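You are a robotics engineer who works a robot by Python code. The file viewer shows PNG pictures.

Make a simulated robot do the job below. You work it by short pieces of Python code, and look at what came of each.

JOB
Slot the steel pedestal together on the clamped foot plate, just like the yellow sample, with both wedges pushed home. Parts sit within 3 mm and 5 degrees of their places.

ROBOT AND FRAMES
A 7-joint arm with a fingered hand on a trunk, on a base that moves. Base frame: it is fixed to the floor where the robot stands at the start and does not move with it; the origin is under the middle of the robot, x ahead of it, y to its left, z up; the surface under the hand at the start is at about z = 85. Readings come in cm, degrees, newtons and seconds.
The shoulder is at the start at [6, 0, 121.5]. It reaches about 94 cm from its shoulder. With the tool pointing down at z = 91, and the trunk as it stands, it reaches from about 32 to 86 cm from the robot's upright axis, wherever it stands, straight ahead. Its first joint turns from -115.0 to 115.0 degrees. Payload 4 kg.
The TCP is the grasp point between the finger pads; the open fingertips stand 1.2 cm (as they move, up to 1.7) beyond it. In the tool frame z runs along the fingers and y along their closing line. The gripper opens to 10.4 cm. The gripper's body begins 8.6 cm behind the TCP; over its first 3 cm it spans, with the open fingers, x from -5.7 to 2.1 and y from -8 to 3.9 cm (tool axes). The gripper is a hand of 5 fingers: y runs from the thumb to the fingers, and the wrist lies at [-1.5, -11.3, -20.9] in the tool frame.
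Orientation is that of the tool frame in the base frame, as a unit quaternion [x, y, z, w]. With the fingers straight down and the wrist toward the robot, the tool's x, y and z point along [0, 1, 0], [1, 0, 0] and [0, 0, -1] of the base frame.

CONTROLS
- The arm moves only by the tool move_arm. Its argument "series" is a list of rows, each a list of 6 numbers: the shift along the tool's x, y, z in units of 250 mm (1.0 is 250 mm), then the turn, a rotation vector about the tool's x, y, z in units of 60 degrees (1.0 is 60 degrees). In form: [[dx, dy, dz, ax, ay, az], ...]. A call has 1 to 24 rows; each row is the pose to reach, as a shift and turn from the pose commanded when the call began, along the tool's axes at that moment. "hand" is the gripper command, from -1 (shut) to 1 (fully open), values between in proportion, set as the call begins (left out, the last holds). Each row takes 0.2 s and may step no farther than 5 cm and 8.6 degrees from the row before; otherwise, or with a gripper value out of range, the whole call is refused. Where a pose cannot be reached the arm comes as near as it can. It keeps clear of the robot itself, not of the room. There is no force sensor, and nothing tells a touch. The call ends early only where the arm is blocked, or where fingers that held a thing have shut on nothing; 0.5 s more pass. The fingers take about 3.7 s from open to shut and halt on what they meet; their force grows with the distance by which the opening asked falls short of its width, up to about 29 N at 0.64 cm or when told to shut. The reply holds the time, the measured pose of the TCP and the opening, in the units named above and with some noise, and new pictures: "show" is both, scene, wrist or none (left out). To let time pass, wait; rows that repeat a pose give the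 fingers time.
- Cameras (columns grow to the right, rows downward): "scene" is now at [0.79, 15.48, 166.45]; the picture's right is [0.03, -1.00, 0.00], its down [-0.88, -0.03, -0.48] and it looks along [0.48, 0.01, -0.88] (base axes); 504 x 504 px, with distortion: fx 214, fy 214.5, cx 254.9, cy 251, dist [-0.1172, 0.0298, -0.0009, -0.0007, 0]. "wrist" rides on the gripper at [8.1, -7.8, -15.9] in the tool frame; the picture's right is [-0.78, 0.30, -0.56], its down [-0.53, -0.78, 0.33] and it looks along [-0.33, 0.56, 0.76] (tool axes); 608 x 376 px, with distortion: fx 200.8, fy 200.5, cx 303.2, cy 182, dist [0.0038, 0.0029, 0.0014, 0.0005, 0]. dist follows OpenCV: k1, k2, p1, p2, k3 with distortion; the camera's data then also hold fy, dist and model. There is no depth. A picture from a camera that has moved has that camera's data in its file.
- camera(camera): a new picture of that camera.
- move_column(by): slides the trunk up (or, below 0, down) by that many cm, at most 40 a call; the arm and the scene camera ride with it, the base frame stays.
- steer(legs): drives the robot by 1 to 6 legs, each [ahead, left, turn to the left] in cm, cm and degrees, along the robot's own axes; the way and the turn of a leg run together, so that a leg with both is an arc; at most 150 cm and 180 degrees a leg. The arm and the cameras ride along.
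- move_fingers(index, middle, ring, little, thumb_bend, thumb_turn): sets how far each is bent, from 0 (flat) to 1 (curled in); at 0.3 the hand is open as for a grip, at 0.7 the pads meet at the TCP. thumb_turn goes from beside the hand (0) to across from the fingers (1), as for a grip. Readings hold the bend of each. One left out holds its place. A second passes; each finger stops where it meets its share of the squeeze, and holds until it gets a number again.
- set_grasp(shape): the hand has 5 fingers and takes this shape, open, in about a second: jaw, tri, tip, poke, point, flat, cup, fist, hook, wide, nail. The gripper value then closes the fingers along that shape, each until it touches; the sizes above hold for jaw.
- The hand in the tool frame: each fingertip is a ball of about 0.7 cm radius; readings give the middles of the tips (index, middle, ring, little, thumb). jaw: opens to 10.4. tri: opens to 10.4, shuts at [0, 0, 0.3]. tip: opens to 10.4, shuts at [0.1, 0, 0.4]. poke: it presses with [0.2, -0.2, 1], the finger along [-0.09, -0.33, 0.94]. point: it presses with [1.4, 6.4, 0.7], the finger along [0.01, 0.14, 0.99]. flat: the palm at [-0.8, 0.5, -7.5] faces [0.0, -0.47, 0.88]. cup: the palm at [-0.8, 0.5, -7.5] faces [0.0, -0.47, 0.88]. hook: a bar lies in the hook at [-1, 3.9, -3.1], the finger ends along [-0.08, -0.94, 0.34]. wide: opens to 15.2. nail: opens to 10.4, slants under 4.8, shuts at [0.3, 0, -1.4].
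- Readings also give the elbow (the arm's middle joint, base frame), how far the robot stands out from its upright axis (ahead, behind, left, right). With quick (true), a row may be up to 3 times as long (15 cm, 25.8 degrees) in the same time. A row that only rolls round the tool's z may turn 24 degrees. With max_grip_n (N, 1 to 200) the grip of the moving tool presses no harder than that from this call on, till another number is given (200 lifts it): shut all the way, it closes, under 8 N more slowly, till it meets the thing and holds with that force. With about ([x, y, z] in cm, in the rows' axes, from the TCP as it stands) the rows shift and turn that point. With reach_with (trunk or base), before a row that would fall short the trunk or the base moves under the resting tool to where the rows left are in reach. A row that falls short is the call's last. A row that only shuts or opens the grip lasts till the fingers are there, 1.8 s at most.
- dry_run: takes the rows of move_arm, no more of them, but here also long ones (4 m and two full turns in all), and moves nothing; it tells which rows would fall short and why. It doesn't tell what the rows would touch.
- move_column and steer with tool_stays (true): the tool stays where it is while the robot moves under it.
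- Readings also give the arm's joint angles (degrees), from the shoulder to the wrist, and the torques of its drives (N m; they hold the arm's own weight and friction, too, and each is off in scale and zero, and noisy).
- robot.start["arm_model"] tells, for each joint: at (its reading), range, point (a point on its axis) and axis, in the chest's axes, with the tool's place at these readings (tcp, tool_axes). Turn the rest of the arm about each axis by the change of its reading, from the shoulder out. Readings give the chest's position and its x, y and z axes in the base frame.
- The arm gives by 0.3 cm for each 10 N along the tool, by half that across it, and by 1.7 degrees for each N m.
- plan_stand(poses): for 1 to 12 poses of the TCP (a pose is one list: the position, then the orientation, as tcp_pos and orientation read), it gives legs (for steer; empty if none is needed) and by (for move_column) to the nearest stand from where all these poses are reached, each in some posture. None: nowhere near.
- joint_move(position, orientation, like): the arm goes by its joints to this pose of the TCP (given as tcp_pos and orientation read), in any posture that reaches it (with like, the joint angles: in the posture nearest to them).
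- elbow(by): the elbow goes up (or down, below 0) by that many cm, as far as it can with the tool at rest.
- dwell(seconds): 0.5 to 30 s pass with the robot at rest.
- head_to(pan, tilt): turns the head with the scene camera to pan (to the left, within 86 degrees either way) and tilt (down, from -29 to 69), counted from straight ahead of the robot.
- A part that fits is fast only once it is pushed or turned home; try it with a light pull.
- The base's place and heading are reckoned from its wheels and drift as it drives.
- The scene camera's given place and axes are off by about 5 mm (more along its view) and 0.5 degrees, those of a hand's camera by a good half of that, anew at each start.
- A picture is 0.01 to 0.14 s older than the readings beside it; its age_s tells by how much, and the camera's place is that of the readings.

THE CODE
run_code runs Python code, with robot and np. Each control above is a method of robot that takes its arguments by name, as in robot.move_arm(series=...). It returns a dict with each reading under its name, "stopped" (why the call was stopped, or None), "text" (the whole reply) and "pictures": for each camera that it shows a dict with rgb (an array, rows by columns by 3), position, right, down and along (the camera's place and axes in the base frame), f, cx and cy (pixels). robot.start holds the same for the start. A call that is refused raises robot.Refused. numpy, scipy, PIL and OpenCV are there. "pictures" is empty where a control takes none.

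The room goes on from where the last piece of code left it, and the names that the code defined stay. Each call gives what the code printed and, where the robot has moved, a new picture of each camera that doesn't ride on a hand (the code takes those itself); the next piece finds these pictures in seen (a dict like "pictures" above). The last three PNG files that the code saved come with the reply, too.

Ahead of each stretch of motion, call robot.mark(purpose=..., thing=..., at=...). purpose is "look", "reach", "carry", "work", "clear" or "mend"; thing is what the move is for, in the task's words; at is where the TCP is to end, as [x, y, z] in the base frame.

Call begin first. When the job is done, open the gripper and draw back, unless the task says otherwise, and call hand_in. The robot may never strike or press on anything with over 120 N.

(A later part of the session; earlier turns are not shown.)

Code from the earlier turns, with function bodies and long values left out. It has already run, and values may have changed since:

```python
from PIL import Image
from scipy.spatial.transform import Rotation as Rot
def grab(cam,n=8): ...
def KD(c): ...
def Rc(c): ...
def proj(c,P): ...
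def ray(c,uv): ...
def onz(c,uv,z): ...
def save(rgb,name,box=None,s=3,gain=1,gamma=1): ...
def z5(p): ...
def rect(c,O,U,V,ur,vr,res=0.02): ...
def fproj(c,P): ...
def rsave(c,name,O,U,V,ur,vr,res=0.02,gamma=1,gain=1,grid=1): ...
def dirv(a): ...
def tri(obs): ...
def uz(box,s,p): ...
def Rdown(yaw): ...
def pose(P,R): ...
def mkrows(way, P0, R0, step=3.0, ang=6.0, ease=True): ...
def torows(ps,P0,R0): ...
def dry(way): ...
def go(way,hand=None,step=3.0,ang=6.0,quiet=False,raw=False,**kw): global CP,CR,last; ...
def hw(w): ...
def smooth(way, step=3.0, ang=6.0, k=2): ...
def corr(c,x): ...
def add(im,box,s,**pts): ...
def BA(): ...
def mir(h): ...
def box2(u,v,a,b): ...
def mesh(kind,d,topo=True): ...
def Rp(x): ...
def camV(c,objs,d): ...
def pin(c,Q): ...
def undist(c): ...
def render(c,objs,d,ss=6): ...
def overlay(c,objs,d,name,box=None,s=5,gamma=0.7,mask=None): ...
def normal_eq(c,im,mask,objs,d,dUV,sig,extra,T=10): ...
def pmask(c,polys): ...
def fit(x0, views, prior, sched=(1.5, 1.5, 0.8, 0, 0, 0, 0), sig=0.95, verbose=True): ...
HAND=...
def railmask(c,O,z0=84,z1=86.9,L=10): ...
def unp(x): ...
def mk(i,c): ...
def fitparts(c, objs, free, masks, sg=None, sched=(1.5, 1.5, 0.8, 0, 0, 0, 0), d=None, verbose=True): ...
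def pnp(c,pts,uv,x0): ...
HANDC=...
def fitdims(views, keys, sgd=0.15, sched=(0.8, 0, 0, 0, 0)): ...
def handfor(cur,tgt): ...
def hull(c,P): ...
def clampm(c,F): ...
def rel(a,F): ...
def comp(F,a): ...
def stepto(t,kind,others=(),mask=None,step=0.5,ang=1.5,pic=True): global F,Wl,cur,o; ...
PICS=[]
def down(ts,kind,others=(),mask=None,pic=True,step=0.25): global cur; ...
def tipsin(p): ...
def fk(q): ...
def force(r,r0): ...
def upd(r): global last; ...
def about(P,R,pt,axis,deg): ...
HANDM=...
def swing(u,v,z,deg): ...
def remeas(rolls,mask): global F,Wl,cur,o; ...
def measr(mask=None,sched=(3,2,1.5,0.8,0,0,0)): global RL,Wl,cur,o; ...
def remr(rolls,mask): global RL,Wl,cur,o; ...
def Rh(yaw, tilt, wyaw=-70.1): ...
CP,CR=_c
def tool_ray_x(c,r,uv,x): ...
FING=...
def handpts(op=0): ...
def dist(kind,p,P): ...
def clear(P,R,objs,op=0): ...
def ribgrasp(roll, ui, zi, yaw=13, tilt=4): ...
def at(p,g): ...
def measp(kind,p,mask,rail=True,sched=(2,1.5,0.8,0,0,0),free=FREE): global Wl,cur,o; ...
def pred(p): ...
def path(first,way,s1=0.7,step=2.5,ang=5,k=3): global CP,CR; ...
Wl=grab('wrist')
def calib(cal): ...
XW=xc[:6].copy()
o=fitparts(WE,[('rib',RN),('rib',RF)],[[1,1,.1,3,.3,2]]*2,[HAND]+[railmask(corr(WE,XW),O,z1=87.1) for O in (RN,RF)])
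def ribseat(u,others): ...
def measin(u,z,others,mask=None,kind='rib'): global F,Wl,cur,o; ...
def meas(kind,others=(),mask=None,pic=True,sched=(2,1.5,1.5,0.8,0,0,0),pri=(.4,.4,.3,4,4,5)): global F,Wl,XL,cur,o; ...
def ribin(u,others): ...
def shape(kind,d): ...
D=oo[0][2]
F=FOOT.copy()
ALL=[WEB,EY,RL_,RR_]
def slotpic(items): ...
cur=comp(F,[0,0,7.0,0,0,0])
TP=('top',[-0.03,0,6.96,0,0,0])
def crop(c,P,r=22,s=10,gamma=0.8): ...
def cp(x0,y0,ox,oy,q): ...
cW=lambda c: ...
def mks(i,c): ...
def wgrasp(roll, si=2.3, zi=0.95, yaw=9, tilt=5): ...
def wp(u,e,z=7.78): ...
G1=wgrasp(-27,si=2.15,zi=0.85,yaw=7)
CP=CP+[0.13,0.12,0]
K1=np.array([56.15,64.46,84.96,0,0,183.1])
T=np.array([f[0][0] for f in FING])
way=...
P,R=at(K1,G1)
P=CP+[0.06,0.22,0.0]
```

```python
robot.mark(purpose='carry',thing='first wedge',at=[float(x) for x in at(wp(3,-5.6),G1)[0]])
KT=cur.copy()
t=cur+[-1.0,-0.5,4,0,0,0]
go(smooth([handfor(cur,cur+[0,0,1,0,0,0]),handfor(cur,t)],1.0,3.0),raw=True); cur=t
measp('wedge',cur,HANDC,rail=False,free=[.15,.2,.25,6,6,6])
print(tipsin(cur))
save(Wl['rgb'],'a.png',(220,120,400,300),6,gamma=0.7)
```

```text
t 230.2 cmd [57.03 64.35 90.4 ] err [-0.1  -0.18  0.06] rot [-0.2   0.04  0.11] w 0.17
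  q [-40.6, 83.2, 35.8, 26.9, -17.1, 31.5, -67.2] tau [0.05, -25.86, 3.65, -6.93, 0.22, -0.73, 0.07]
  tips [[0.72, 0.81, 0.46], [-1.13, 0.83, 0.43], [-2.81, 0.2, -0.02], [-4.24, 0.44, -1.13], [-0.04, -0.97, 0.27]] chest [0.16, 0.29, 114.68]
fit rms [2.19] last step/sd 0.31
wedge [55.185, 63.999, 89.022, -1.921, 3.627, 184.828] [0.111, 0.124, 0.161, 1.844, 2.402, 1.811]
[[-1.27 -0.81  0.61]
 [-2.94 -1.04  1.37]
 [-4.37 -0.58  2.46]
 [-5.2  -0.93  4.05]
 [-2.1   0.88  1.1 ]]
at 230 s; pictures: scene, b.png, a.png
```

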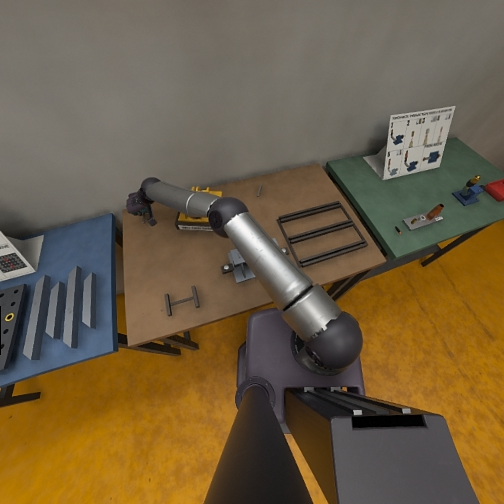

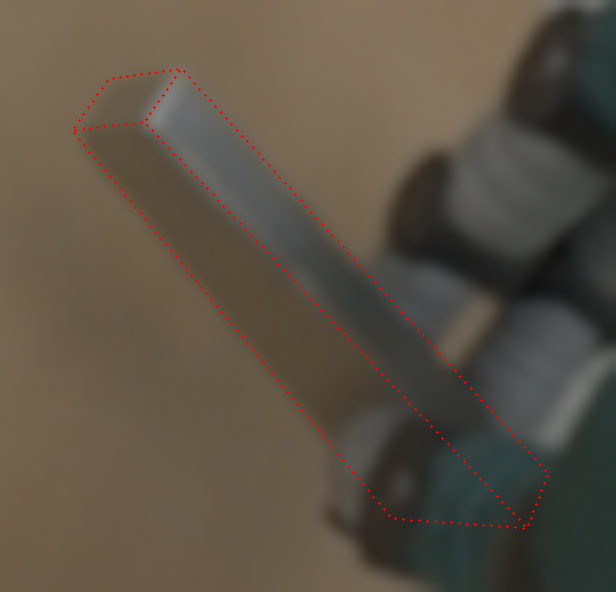

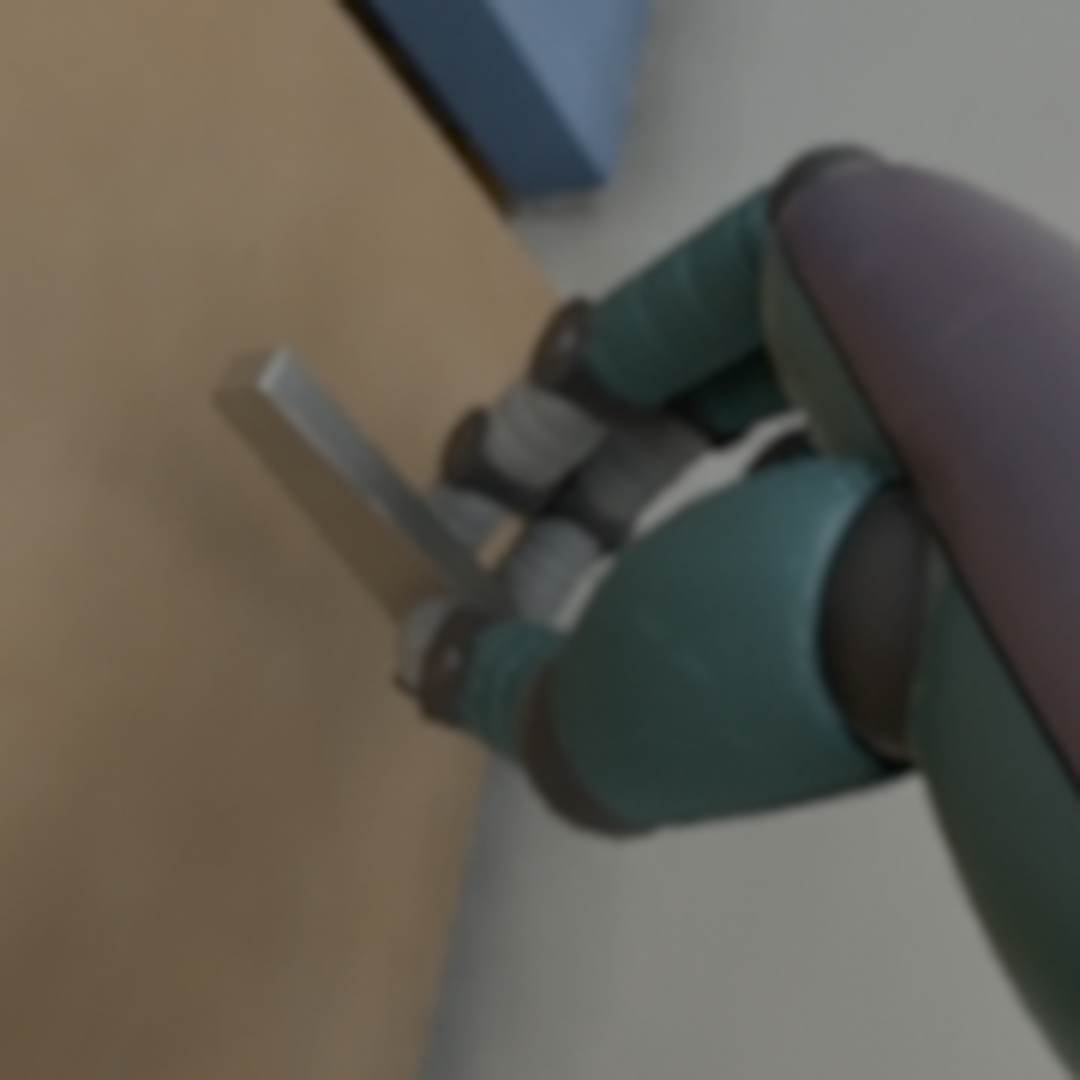

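```python
cur=np.r_[cur[:3],-1,2.5,184.5]
tg=wp(3,-9.0,9.3)
way=[handfor(cur,np.array(t,float)) for t in [[49,59,97,0,0,168],[38,45,102,0,0,112],[31.5,27,103,0,0,55],wp(2,-9.6,14),tg]]
rows=smooth(way,3.5,7.5); print(len(rows)); print(dry(way))
go(rows,raw=True); cur=tg
c=grab('wrist',6); cw=corr(c,XW)
OT=ALL+[TP]
save(c['rgb'],'b.png',(150,60,420,300),4,gamma=0.7)
overlay(cw,[('wedge',cur),('foot',F)]+[(k,comp(F,p)) for k,p in OT],D,'a.png',s=5);
```

```text
29
every row is in reach
fingertips at the last pose, as now bent (base frame): [[32.7, 10.4, 95.7], [31.2, 9.6, 96.5], [29.7, 9.6, 97.5], [29.1, 9.1, 99.2], [31.4, 11.6, 96.1]]
t 238.2 cmd [31.95 10.9  96.3 ] err [0.01 0.02 0.08] rot [-0.07  0.17  0.06] w 0.21
  q [-76.6, 36.7, -42.0, 117.0, -11.7, 63.0, 97.2] tau [0.29, -11.5, -2.11, -3.03, -0.81, 0.72, 0.17]
  tips [[0.59, 0.78, 0.39], [-1.22, 0.65, 0.46], [-2.81, 0.2, -0.02], [-4.24, 0.44, -1.13], [-0.02, -1.04, 0.37]] chest [0.11, 0.23, 114.46]
at 238 s; pictures: scene, b.png, a.png
```

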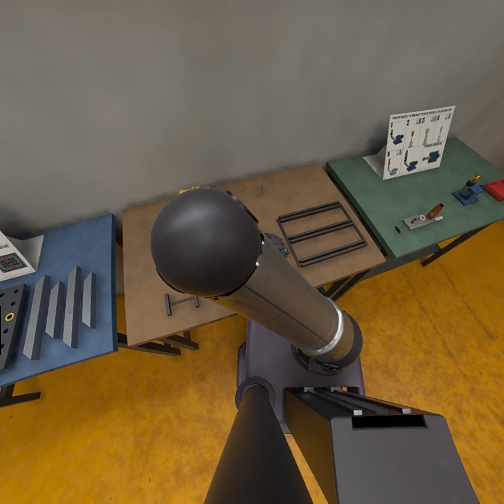

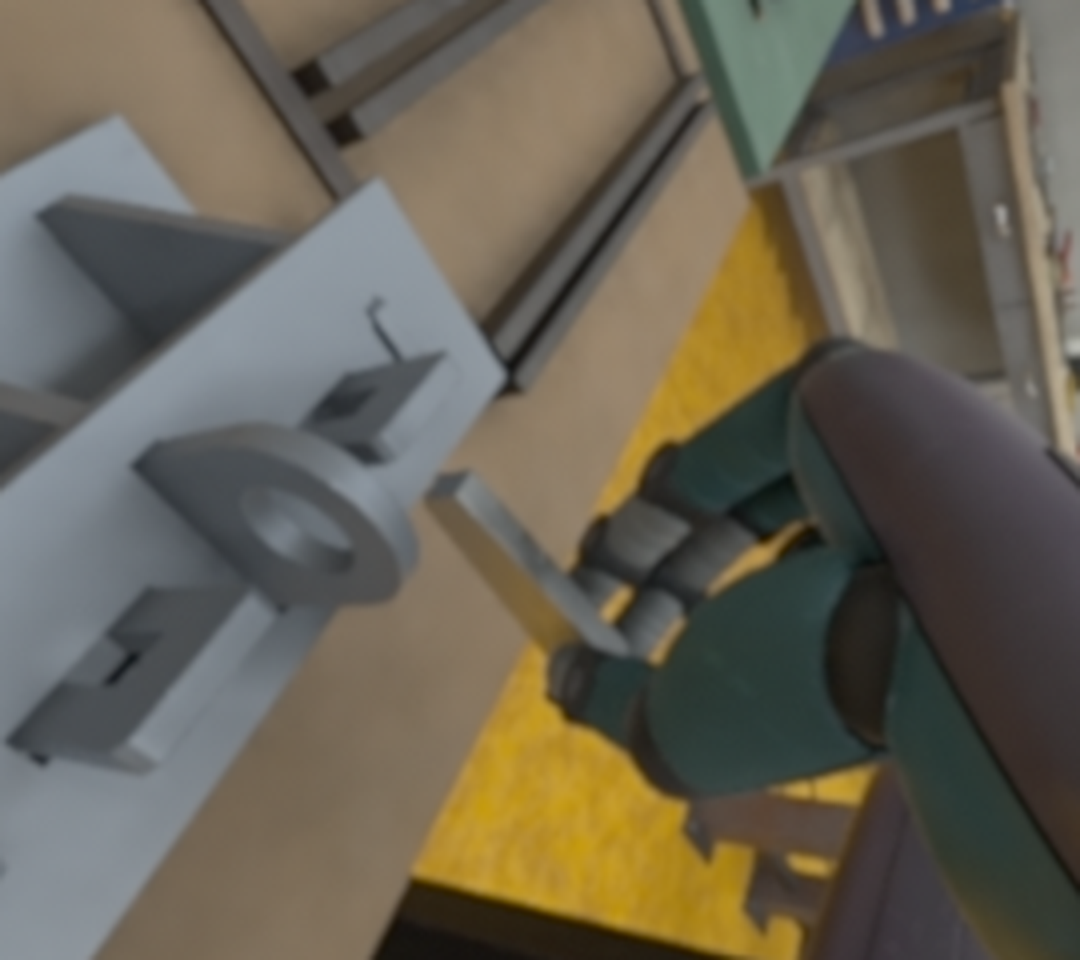

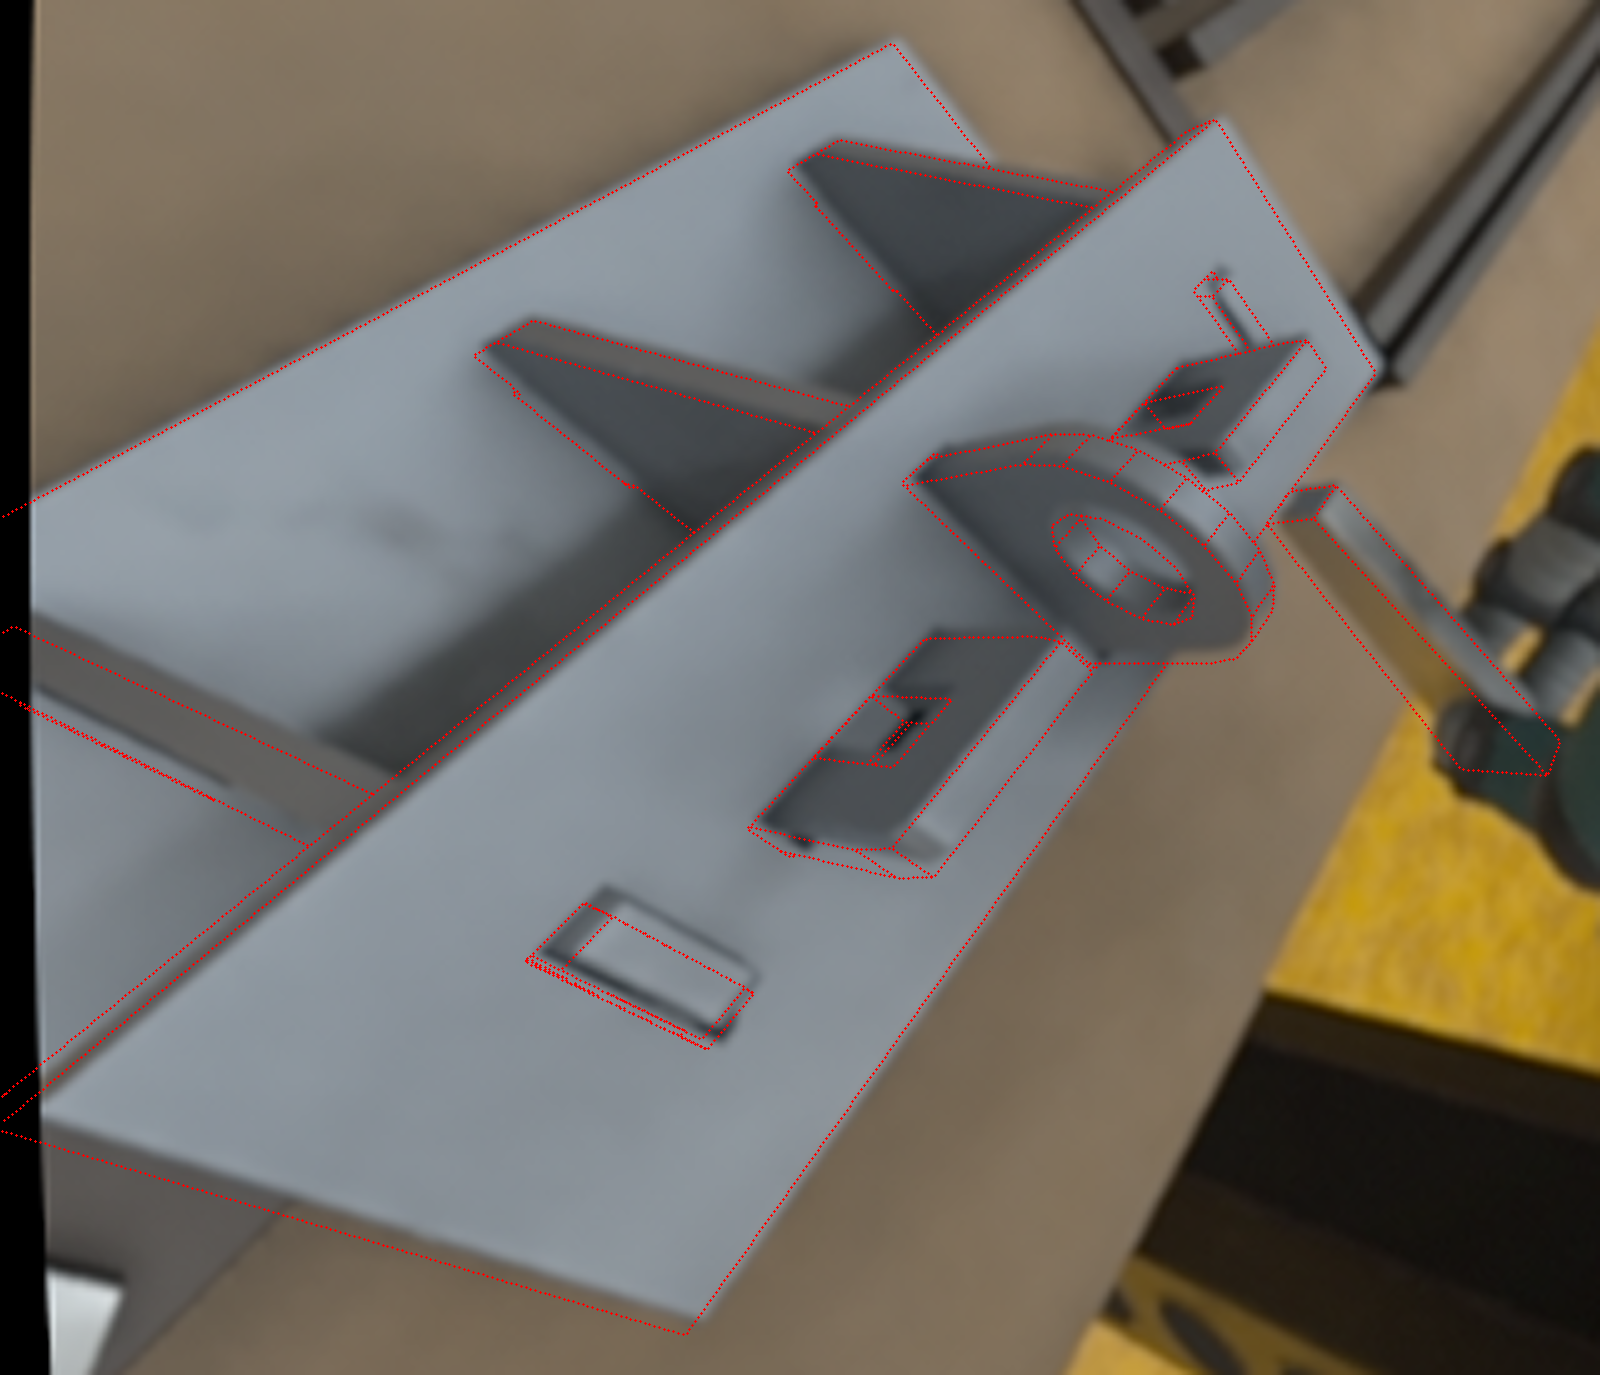

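```python
print(OT); print({k:round(float(v),3) for k,v in D.items()}); print(shape('web',D))
meas('wedge',OT,HANDC,pri=(.2,.15,.25,5,5,5))
WA=Wl; oA=o
print(XL); print(tipsin(cur))
overlay(*o,'b.png',box=(145,130,330,260),s=8);
```

```text
[('web', [0, 0, 0.04, 0, 0, 0]), ('eye', [0, 0, 0.15, 0, 0, 90]), ('rib', [-6, 0, 0.04, 0, 0, 90]), ('rib', [6, 0, 0.04, 0, 0, 90]), ('top', [-0.03, 0, 6.96, 0, 0, 0])]
{'t': 0.56, 'H': 6.928, 'wL': 8.463, 'ws': 0.339, 'wsd': 3.507, 'wm': 0.521, 'wmd': 0.655, 'tw': 1.409, 'tt': 1.325, 'th': 3.809, 'ttd': 0.623, 'hw': 0.467, 'h0': 0.663, 'h1': 2.584, 'bw': 1.274, 'bt': 1.084, 'bh': 0.766, 'rs': 2.795, 'rtw': 1.064, 'rtt': 0.802, 'rth': 0.99, 'rb': 5.519, 'rv': 1.183, 'rsl': 0.38, 'rsd': 3.554, 'rm': 0.55, 'rmd': 0.8, 'rc': 3.794, 'rbw': 1.0, 'rbt': 0.8, 'fL': 9.503, 'fW': 6.512, 'ft': 0.853, 'fs': 0.315, 'fr': 1.026, 'fw': 1.248, 'er': 1.865, 'ec': 3.251, 'eh': 1.04, 'pL': 8.484, 'pW': 2.917, 'ps': 0.312, 'pr': 1.033, 'pw': 1.416, 'pe': 1.946, 'pitch': 6.0, 'lg': 0.427, 'lw': 0.914, 'lL': 15.05, 'lh': 1.8, 'pt': 0.766, 'kL': 3.48, 'k0': 1.05, 'k1': 2.03, 'kt': 0.78}
([[(np.float64(1.726475144433), 0), (np.float64(1.916116736236752), np.float64(-0.7659325998387455)), (np.float64(4.083883263763248), np.float64(-0.7659325998387455)), (np.float64(4.2735248555670005), 0), (np.float64(8.462914245913945), 0), (np.float64(8.462914245913945), np.float64(6.927815528424977)), (np.float64(6.52140899574216), np.float64(6.927815528424977)), (np.float64(6.339229672494449), np.float64(6.27302120180701)), (np.float64(6.339229672494449), np.float64(3.4206076230640847)), (np.float64(5.660770327505551), np.float64(3.4206076230640847)), (np.float64(5.660770327505551), np.float64(6.27302120180701)), (np.float64(5.47859100425784), np.float64(6.927815528424977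)), (np.float64(4.408735504680508), np.float64(6.927815528424977)), (np.float64(4.408735504680508), np.float64(10.113475350399915)), (np.float64(4.324585691708944), np.float64(10.736923600994421)), (np.float64(1.675414308291056), np.float64(10.736923600994421)), (np.float64(1.5912644953194917), np.float64(10.113475350399915)), (np.float64(1.5912644953194917), np.float64(6.927815528424977)), (np.float64(0.5214089957421602), np.float64(6.927815528424977)), (np.float64(0.33922967249444946), np.float64(6.27302120180701)), (np.float64(0.33922967249444946), np.float64(3.4206076230640847)), (np.float64(-0.33922967249444946), np.float64(3.4206076230640847)), (np.float64(-0.33922967249444946), np.float64(6.27302120180701)), (np.float64(-0.5214089957421602), np.float64(6.927815528424977)), (np.float64(-1.5912644953194917), np.float64(6.927815528424977)), (np.float64(-1.5912644953194917), np.float64(10.113475350399915)), (np.float64(-1.675414308291056), np.float64(10.736923600994421)), (np.float64(-4.324585691708944), np.float64(10.736923600994421)), (np.float64(-4.408735504680508), np.float64(10.113475350399915)), (np.float64(-4.408735504680508), np.float64(6.927815528424977)), (np.float64(-5.47859100425784), np.float64(6.927815528424977)), (np.float64(-5.660770327505551), np.float64(6.27302120180701)), (np.float64(-5.660770327505551), np.float64(3.4206076230640847)), (np.float64(-6.339229672494449), np.float64(3.4206076230640847)), (np.float64(-6.339229672494449), np.float64(6.27302120180701)), (np.float64(-6.52140899574216), np.float64(6.927815528424977)), (np.float64(-8.462914245913945), np.float64(6.927815528424977)), (np.float64(-8.462914245913945), 0), (np.float64(-4.2735248555670005), 0), (np.float64(-4.083883263763248), np.float64(-0.7659325998387455)), (np.float64(-1.916116736236752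), np.float64(-0.7659325998387455)), (np.float64(-1.726475144433), 0)], [(np.float64(-3.4667634428602856), np.float64(7.590335654796177)), (np.float64(-3.4667634428602856), np.float64(9.511585428464024)), (np.float64(-2.5332365571397144), np.float64(9.511585428464024)), (np.float64(-2.5332365571397144), np.float64(7.590335654796177))], [(np.float64(2.5332365571397144), np.float64(7.590335654796177)), (np.float64(2.5332365571397144), np.float64(9.511585428464024)), (np.float64(3.4667634428602856), np.float64(9.511585428464024)), (np.float64(3.4667634428602856), np.float64(7.590335654796177))]], (np.float64(-0.28019498281643546), np.float64(0.28019498281643546)), 'v')
fit rms [2.42] last step/sd 0.46
F [ 37.81  16.3   85.73   0.08  -0.27 -70.03] REL [ 2.99 -5.48  9.46 -2.86  2.87 88.93] [0.11 0.08 0.15 1.33 1.34 1.04]
[[ 37.81  16.3   85.73   0.08  -0.27 -70.03]
 [  2.99  -5.48   9.46  -2.86   2.87  88.93]
 [  0.02   0.01  -0.04   0.     0.02  -0.1 ]
 [ -0.05   0.05   0.09   0.09   0.19  90.24]
 [ -5.99   0.04   0.05   0.33   0.08  89.77]
 [  5.96   0.03  -0.02   0.21   0.04  90.46]
 [ -0.02  -0.05   6.91   0.23  -0.36   0.28]]
[[-1.38 -0.9   0.47]
 [-3.08 -1.03  1.08]
 [-4.43 -0.81  2.13]
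 [-5.29 -1.24  3.69]
 [-2.19  0.81  0.79]]
at 238 s; pictures: a.png, b.png
```

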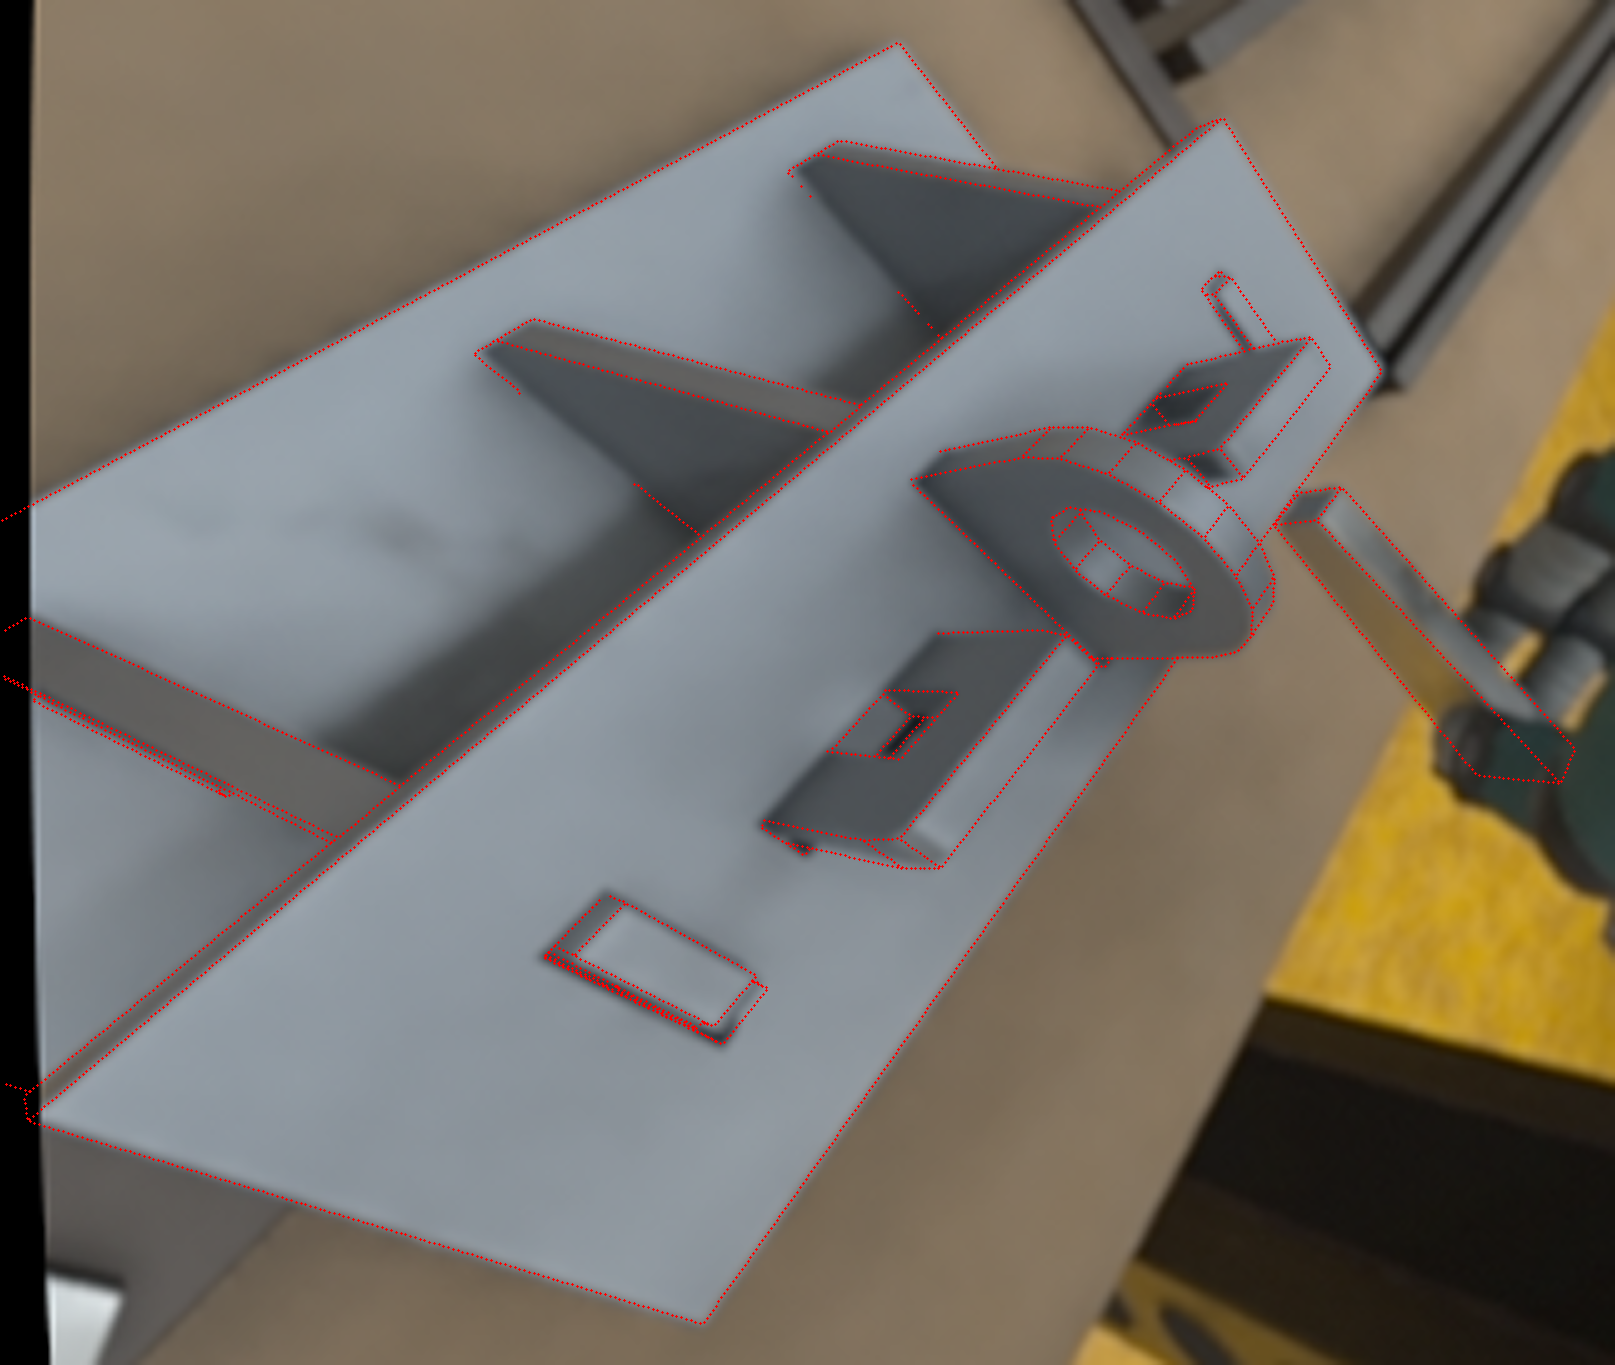

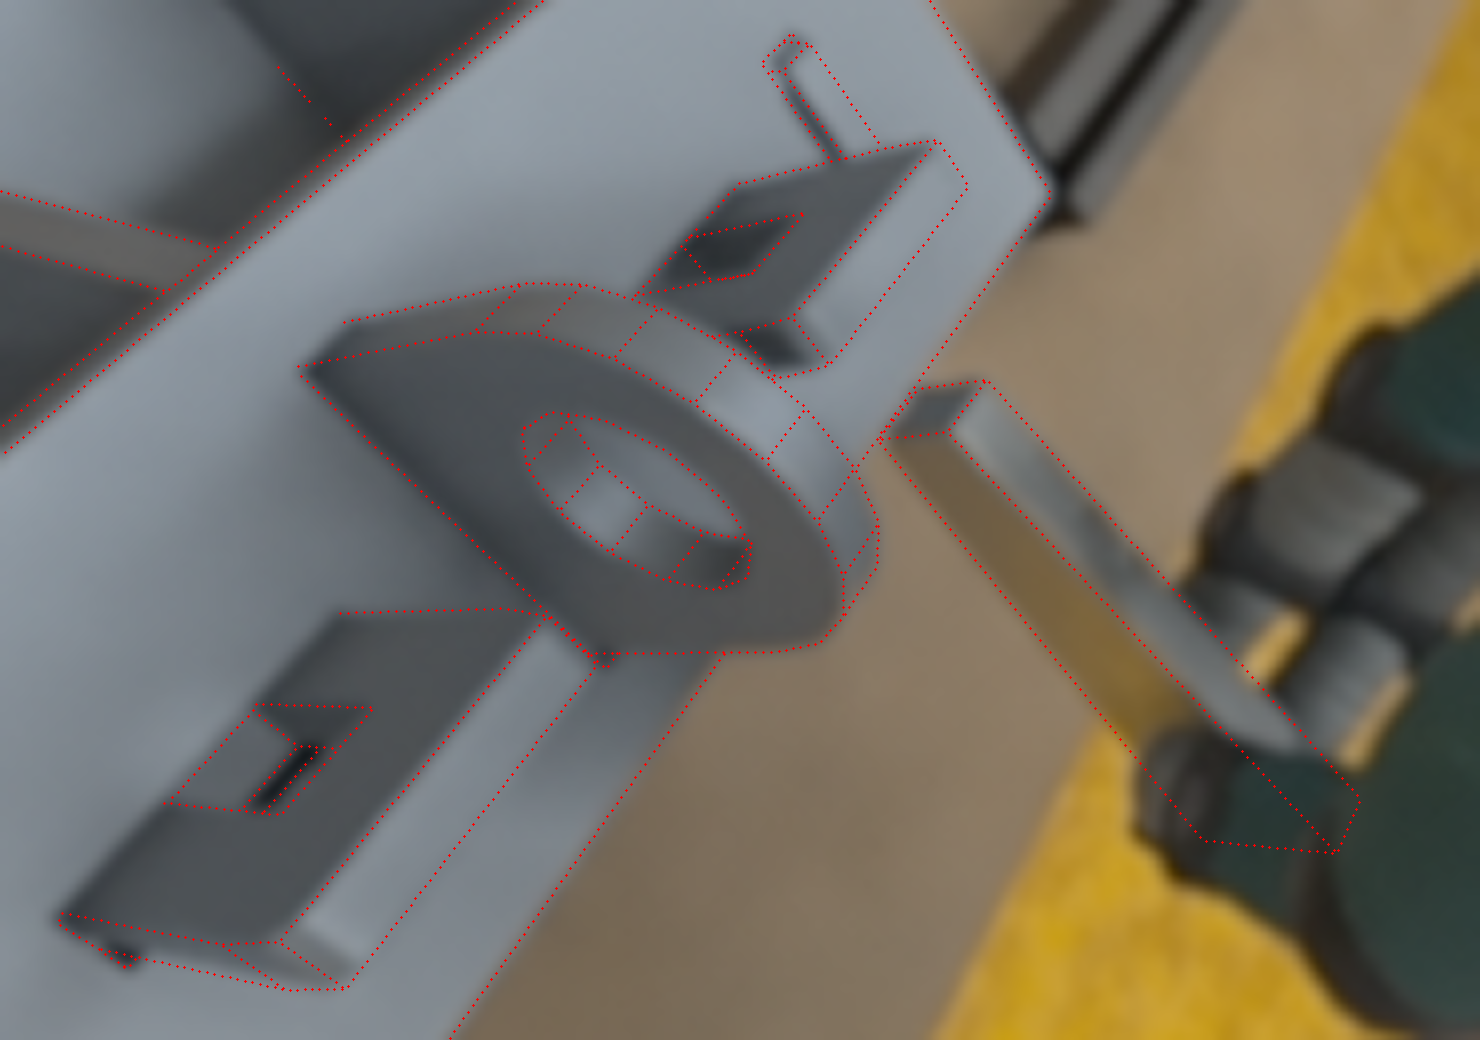

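```python
vs=[(PICS[-5],[('wedge',K1)],[[.3,.3,.04,.3,.3,3]],[HAND]),
    (PICS[-4],[('wedge',K1)],[[.3,.3,.04,.3,.3,3]],[HANDM]),
    (PICS[-3],[('wedge',KT)],[[.3,.3,.04,3,.5,3]],[HANDC]),
    (PICS[-2],[('wedge',[55.185, 63.999, 89.022, -1.921, 3.627, 184.828])],[[.3,.3,.3,5,5,5]],[HANDC]),
    (PICS[-1],oA[1],[[.3,.3,.3,5,5,5]]+[[.05,.05,.05,.2,.2,.2]]*6,[HANDC]+clampm(WA,F))]
oo=fitdims(vs,['kL','k0','k1','kt','hw','h1'],sched=(0.8,0,0,0,0,0))
ims=[overlay(q[0],q[1],q[2],None,box=(225,165,325,250),s=6) for q in oo]
Image.fromarray(np.vstack([np.hstack(ims[:2]),np.hstack(ims[3:5])])).save('a.png')
# camera pose in tool frame -> wedge in tool frame
```

```text
fit rms [2.43 3.32 3.46 2.53 2.2 ] last step/sd 0.20
{'kL': (3.458, 0.059), 'k0': (0.99, 0.042), 'k1': (2.041, 0.088), 'kt': (0.8, 0.024), 'hw': (0.463, 0.013), 'h1': (2.45, 0.037)}
[[ 56.17  64.49  84.96   0.01   0.   182.69]
 [ 56.15  64.58  84.96   0.01   0.   183.51]
 [ 56.11  64.61  84.97   1.34   0.62 183.34]
 [ 55.25  63.99  89.05  -0.37   5.13 183.67]
 [ 33.65  11.62  95.16  -1.62   2.29  19.1 ]
 [ 37.82  16.25  85.7    0.05  -0.19 -70.04]
 [ 37.81  16.25  85.67   0.07  -0.13 -70.2 ]
 [ 37.84  16.36  85.83  -0.17   0.13  20.21]
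 [ 35.81  21.92  85.76  -0.11  -0.01  19.42]
 [ 39.87  10.73  85.75   0.03  -0.03  20.54]
 [ 37.73  16.32  92.65   0.3   -0.65 -69.75]]
[[0.07 0.05 0.04 0.3  0.3  0.65]
 [0.07 0.07 0.04 0.3  0.3  1.09]
 [0.08 0.13 0.04 2.61 0.49 2.24]
 [0.14 0.17 0.21 2.2  2.06 1.58]
 [0.09 0.18 0.2  1.91 1.56 1.19]
 [0.   0.01 0.03 0.19 0.17 0.03]
 [0.02 0.02 0.02 0.13 0.13 0.07]
 [0.01 0.01 0.03 0.09 0.09 0.12]
 [0.03 0.01 0.05 0.09 0.18 0.1 ]
 [0.01 0.03 0.04 0.16 0.16 0.18]
 [0.   0.   0.01 0.12 0.07 0.03]]
at 238 s; pictures: a.png
```

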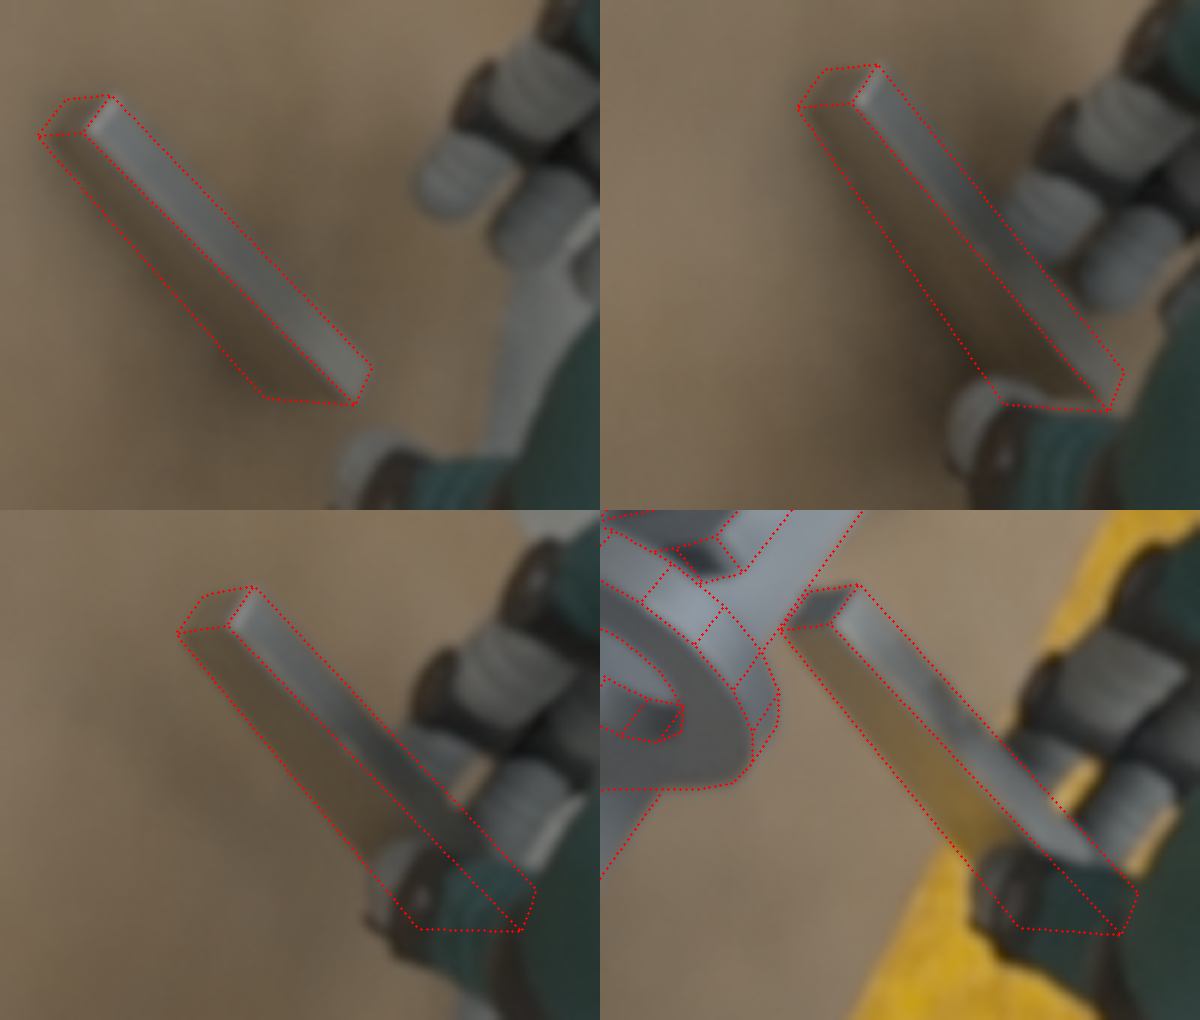

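```python
D.update(kL=3.48,k0=0.99,k1=2.04,kt=0.8,h1=2.46)
GP=np.array([-2.1,0,1.2])
def incam(c,p): return Rc(c)@(np.array(p[:3])+Rp(p)@GP-c['position'])
for q in oo[2:]: print(incam(q[0],q[1][0][1]), np.linalg.norm(incam(q[0],q[1][0][1])))
GC=incam(oo[2][0],oo[2][1][0][1])
def tipof(r): return np.array(r[:3])+Rp(r)@[D['kL'],0,0]
def measw(others,mask=HANDC,gs=0.1,ztip=None,utip=None,new=True,sched=(1.5,1.5,0.8,0,0,0),box=(170,130,330,260),rs=(4,4,5),pic=True):
    global cur,F,Wl,o,XL
    if new: Wl=grab('wrist',8); PICS.append(Wl)
    cc=corr(Wl,XW); others=list(others)
    x0=np.concatenate([F,rel(cur,F)]+[p for k,p in others]); x0[3:5]=0; s=np.r_[.3,.3,.2,.25,.25,1,1,1,1,rs,[.04,.04,.1,.3,.2,.3]*len(others)]
    f=lambda x:(cc,[('wedge',comp(x[:6],x[6:12])),('foot',x[:6])]+[(k,comp(x[:6],x[12+6*i:18+6*i])) for i,(k,p) in enumerate(others)],D)
    def pr(x):
        r=[(x-x0)/s,(incam(cc,comp(x[:6],x[6:12]))-GC)/gs]; t=tipof(x[6:12])
        if ztip is not None: r.append([(t[2]-x[38]-D['pt']-ztip)/0.02])
        if utip is not None: r.append([(t[0]-utip)/0.04])
        return np.concatenate(r)
    x,sd=fit(x0,[(Wl,[mask]+clampm(Wl,F),f)],pr,sched=sched,sig=0.9)
    o=f(x); F=x[:6]; cur=o[1][0][1]; XL=x.reshape(-1,6); t=tipof(x[6:12])
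    print('F',F,'REL',x[6:12],sd[6:12]); print('tip',t,'tip rel web',(t-XL[2,:3])@Rp(XL[2]),'over plate %.2f'%(((t-XL[6,:3])@Rp(XL[6]))[2]-D['pt']),'slip',incam(cc,cur)-GC)
    print('web',XL[2],'top',XL[6])
    if pic:
        overlay(*o,'a.png',box=box,s=8); save(undist(Wl)[0],'b.png',box,8,gamma=0.7)
measw(OT,new=False,pic=False); print(tipsin(cur)); print('cam',(corr(Wl,XW)['position']-F[:3])@Rp(F))
```

```text
[-0.57  3.77 19.22] 19.59265888345276
[-0.4   3.86 19.06] 19.452461145458123
[-0.37  3.86 18.95] 19.343090578977446
fit rms [2.25] last step/sd 0.16
F [ 37.82  16.25  85.67   0.1   -0.29 -70.04] REL [ 3.11 -5.56  9.3  -0.88  1.12 90.08] [0.06 0.07 0.08 1.27 1.11 0.88]
tip [ 3.1  -2.08  9.23] tip rel web [ 3.08 -2.06  9.25] over plate 1.48 slip [0.11 0.06 0.03]
web [ 0.02 -0.01 -0.01 -0.01  0.08 -0.11] top [-0.06 -0.05  6.98  0.26 -0.31  0.28]
[[-1.31 -0.7   0.77]
 [-2.99 -0.78  1.44]
 [-4.3  -0.5   2.52]
 [-5.12 -0.85  4.11]
 [-2.07  1.04  1.05]]
cam [-6.33  5.56 21.59]
at 238 s; pictures: none, as the robot has not moved
```

```python
def wrel(u,vt,zt,pitch=0,yaw=90,roll=0):
    r=np.array([0,0,0,roll,pitch,yaw],float); r[:3]=np.array([u,vt,zt])-Rp(r)@[D['kL'],0,0]; return r
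def mvw(ts,step=0.3,sm=False):
    global cur
    way=[handfor(cur,comp(F,t)) for t in ts]
    go(smooth(way,step,1.5) if sm else mkrows(way,CP,CR,step,1.5),raw=True); cur=comp(F,ts[-1])
mvw([wrel(3.02,-1.6,8.15,1),wrel(3.02,-0.65,8.05,1)],0.4,True)
measw(OT)
```

```text
t 240.0 cmd [33.27 11.45 95.11] err [0.05 0.06 0.07] rot [-0.26  0.25  0.22] w 0.21
  q [-74.1, 39.5, -40.7, 114.7, -10.4, 61.7, 95.9] tau [0.16, -12.24, -2.19, -3.22, -0.73, 0.9, 0.07]
  tips [[0.59, 0.78, 0.39], [-1.22, 0.65, 0.46], [-2.81, 0.2, -0.02], [-4.24, 0.44, -1.13], [-0.02, -1.04, 0.37]] chest [0.11, 0.23, 114.46]
fit rms [2.24] last step/sd 0.32
F [ 37.79  16.3   85.58   0.24  -0.37 -69.93] REL [ 3.09 -4.03  8.09 -1.2   1.3  89.49] [0.12 0.12 0.15 2.04 3.26 2.67]
tip [ 3.12 -0.56  8.02] tip rel web [ 3.08 -0.52  7.99] over plate 0.19 slip [ 0.02 -0.01  0.01]
web [ 0.02 -0.04  0.03 -0.07  0.1  -0.13] top [-0.06 -0.05  7.06  0.13 -0.04  0.19]
at 240 s; pictures: scene, a.png, b.png
```

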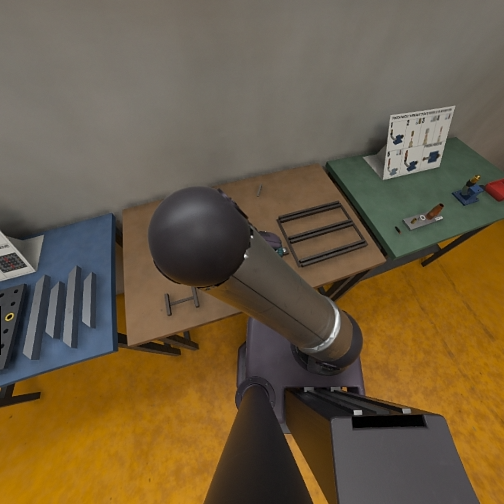

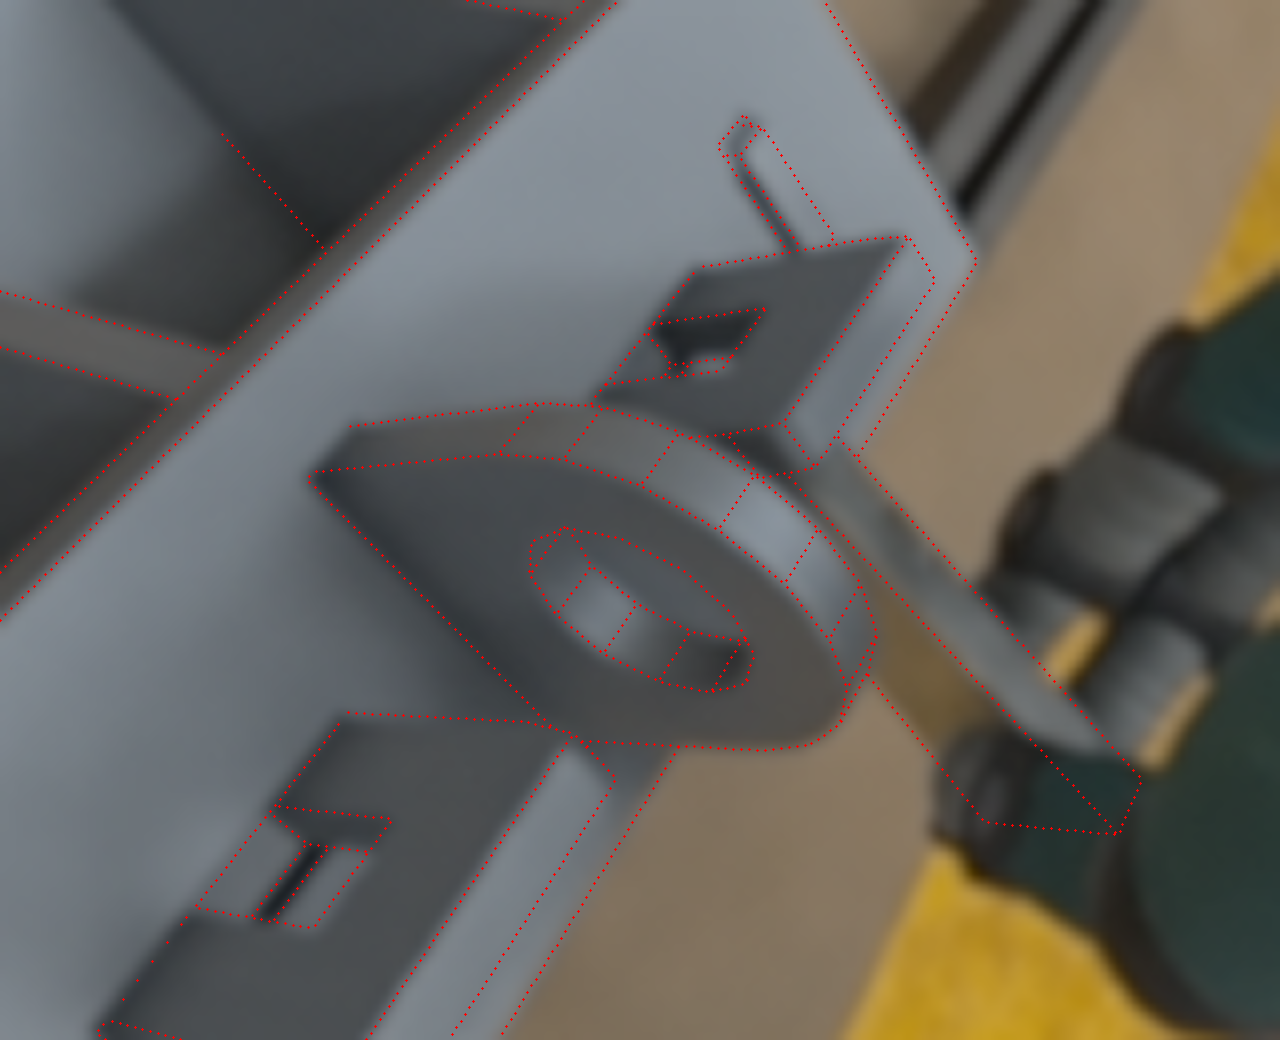

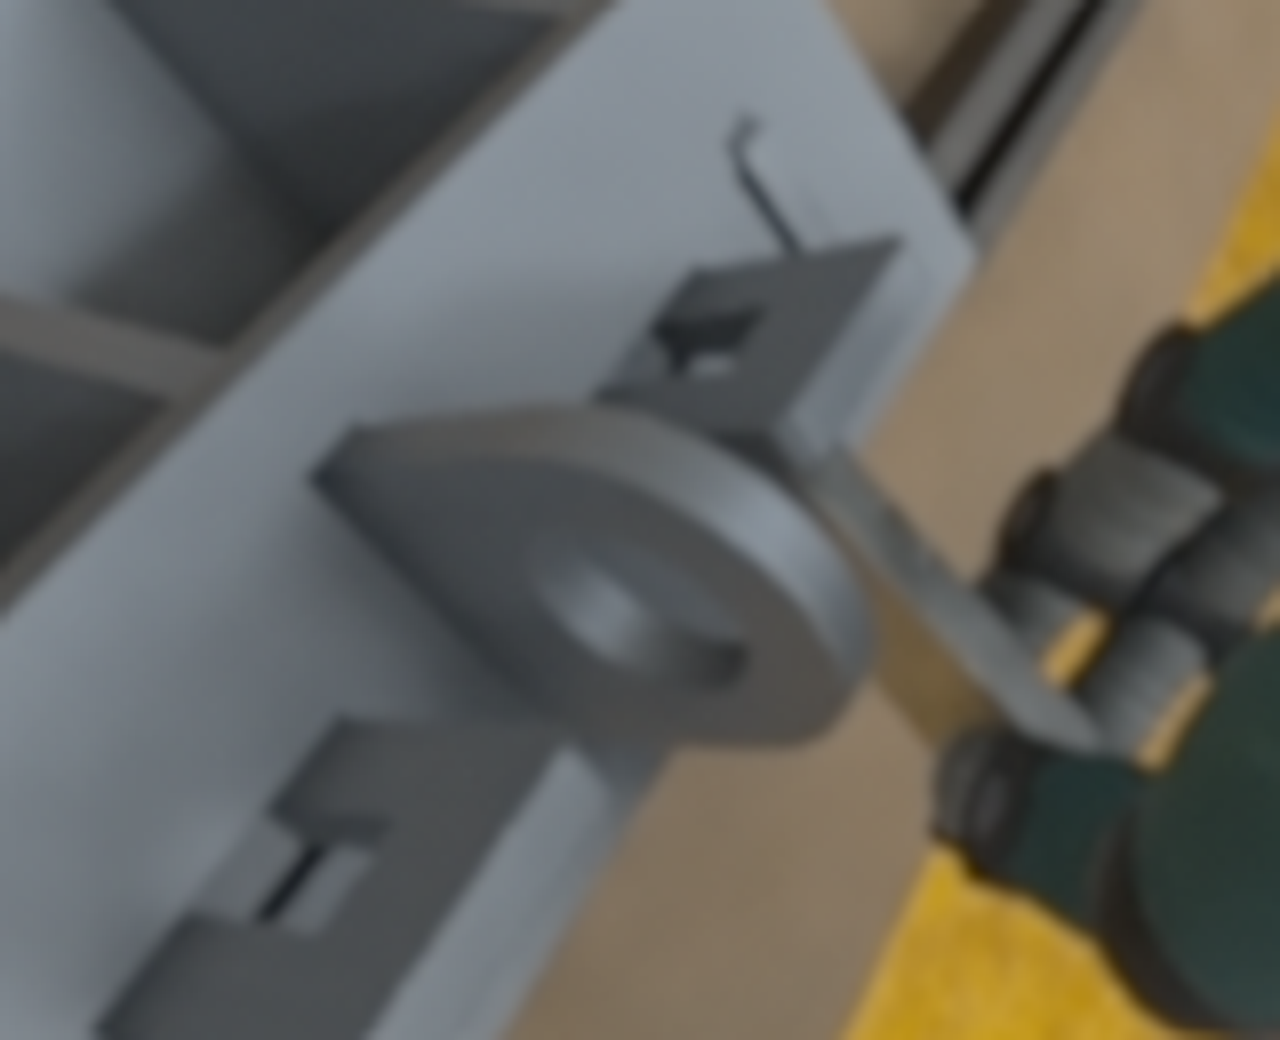

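```python
def carry(c0,p0,c1):
    a,b=corr(c0,XW),corr(c1,XW); Q=Rc(b).T@Rc(a); U,_,Vt=np.linalg.svd(Q); Q=U@Vt
    return np.r_[b['position']+Q@(np.array(p0[:3])-a['position']),Rot.from_matrix(Q@Rp(p0)).as_euler('ZYX',degrees=True)[::-1]]
pA=comp(np.array([37.82,16.25,85.67,0.1,-0.29,-70.04]),[3.11,-5.56,9.3,-0.88,1.12,90.08])
p=carry(WA,pA,Wl); print(rel(p,F),tipof(rel(p,F)))
cur=p; ref=last
mvw([wrel(3.03,-0.4,8.08,1),wrel(3.03,0.1,8.08,1)],0.2)
measw(OT); print(force(last,ref)); print(tipof(rel(carry(WA,pA,Wl),F)))
```

```text
[ 3.04 -4.13  8.16 -0.08  1.22 90.02] [ 3.04 -0.66  8.09]
t 241.3 cmd [33.97 11.72 95.09] err [ 0.04 -0.09  0.09] rot [-0.06  0.12 -0.2 ] w 0.1
  q [-73.2, 40.1, -40.6, 113.5, -10.0, 61.8, 95.7] tau [0.28, -12.33, -2.16, -3.59, -0.7, 0.7, 0.08]
  tips [[0.59, 0.78, 0.39], [-1.22, 0.65, 0.46], [-2.81, 0.2, -0.02], [-4.24, 0.44, -1.13], [-0.02, -1.04, 0.37]] chest [0.12, 0.23, 114.46]
fit rms [2.24] last step/sd 0.14
F [ 37.8   16.31  85.61   0.12  -0.37 -69.88] REL [ 2.91 -3.33  8.06  0.87 -0.54 91.48] [0.1  0.12 0.09 3.01 2.21 1.68]
tip [2.82 0.15 8.09] tip rel web [2.8  0.2  8.08] over plate 0.26 slip [0.01 0.04 0.  ]
web [ 0.01 -0.06  0.01 -0.02  0.04 -0.01] top [-0.06 -0.05  7.07  0.19  0.03  0.14]
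[-0.64 -0.37  0.46]
[3.06 0.04 8.04]
at 241 s; pictures: scene, a.png, b.png
```

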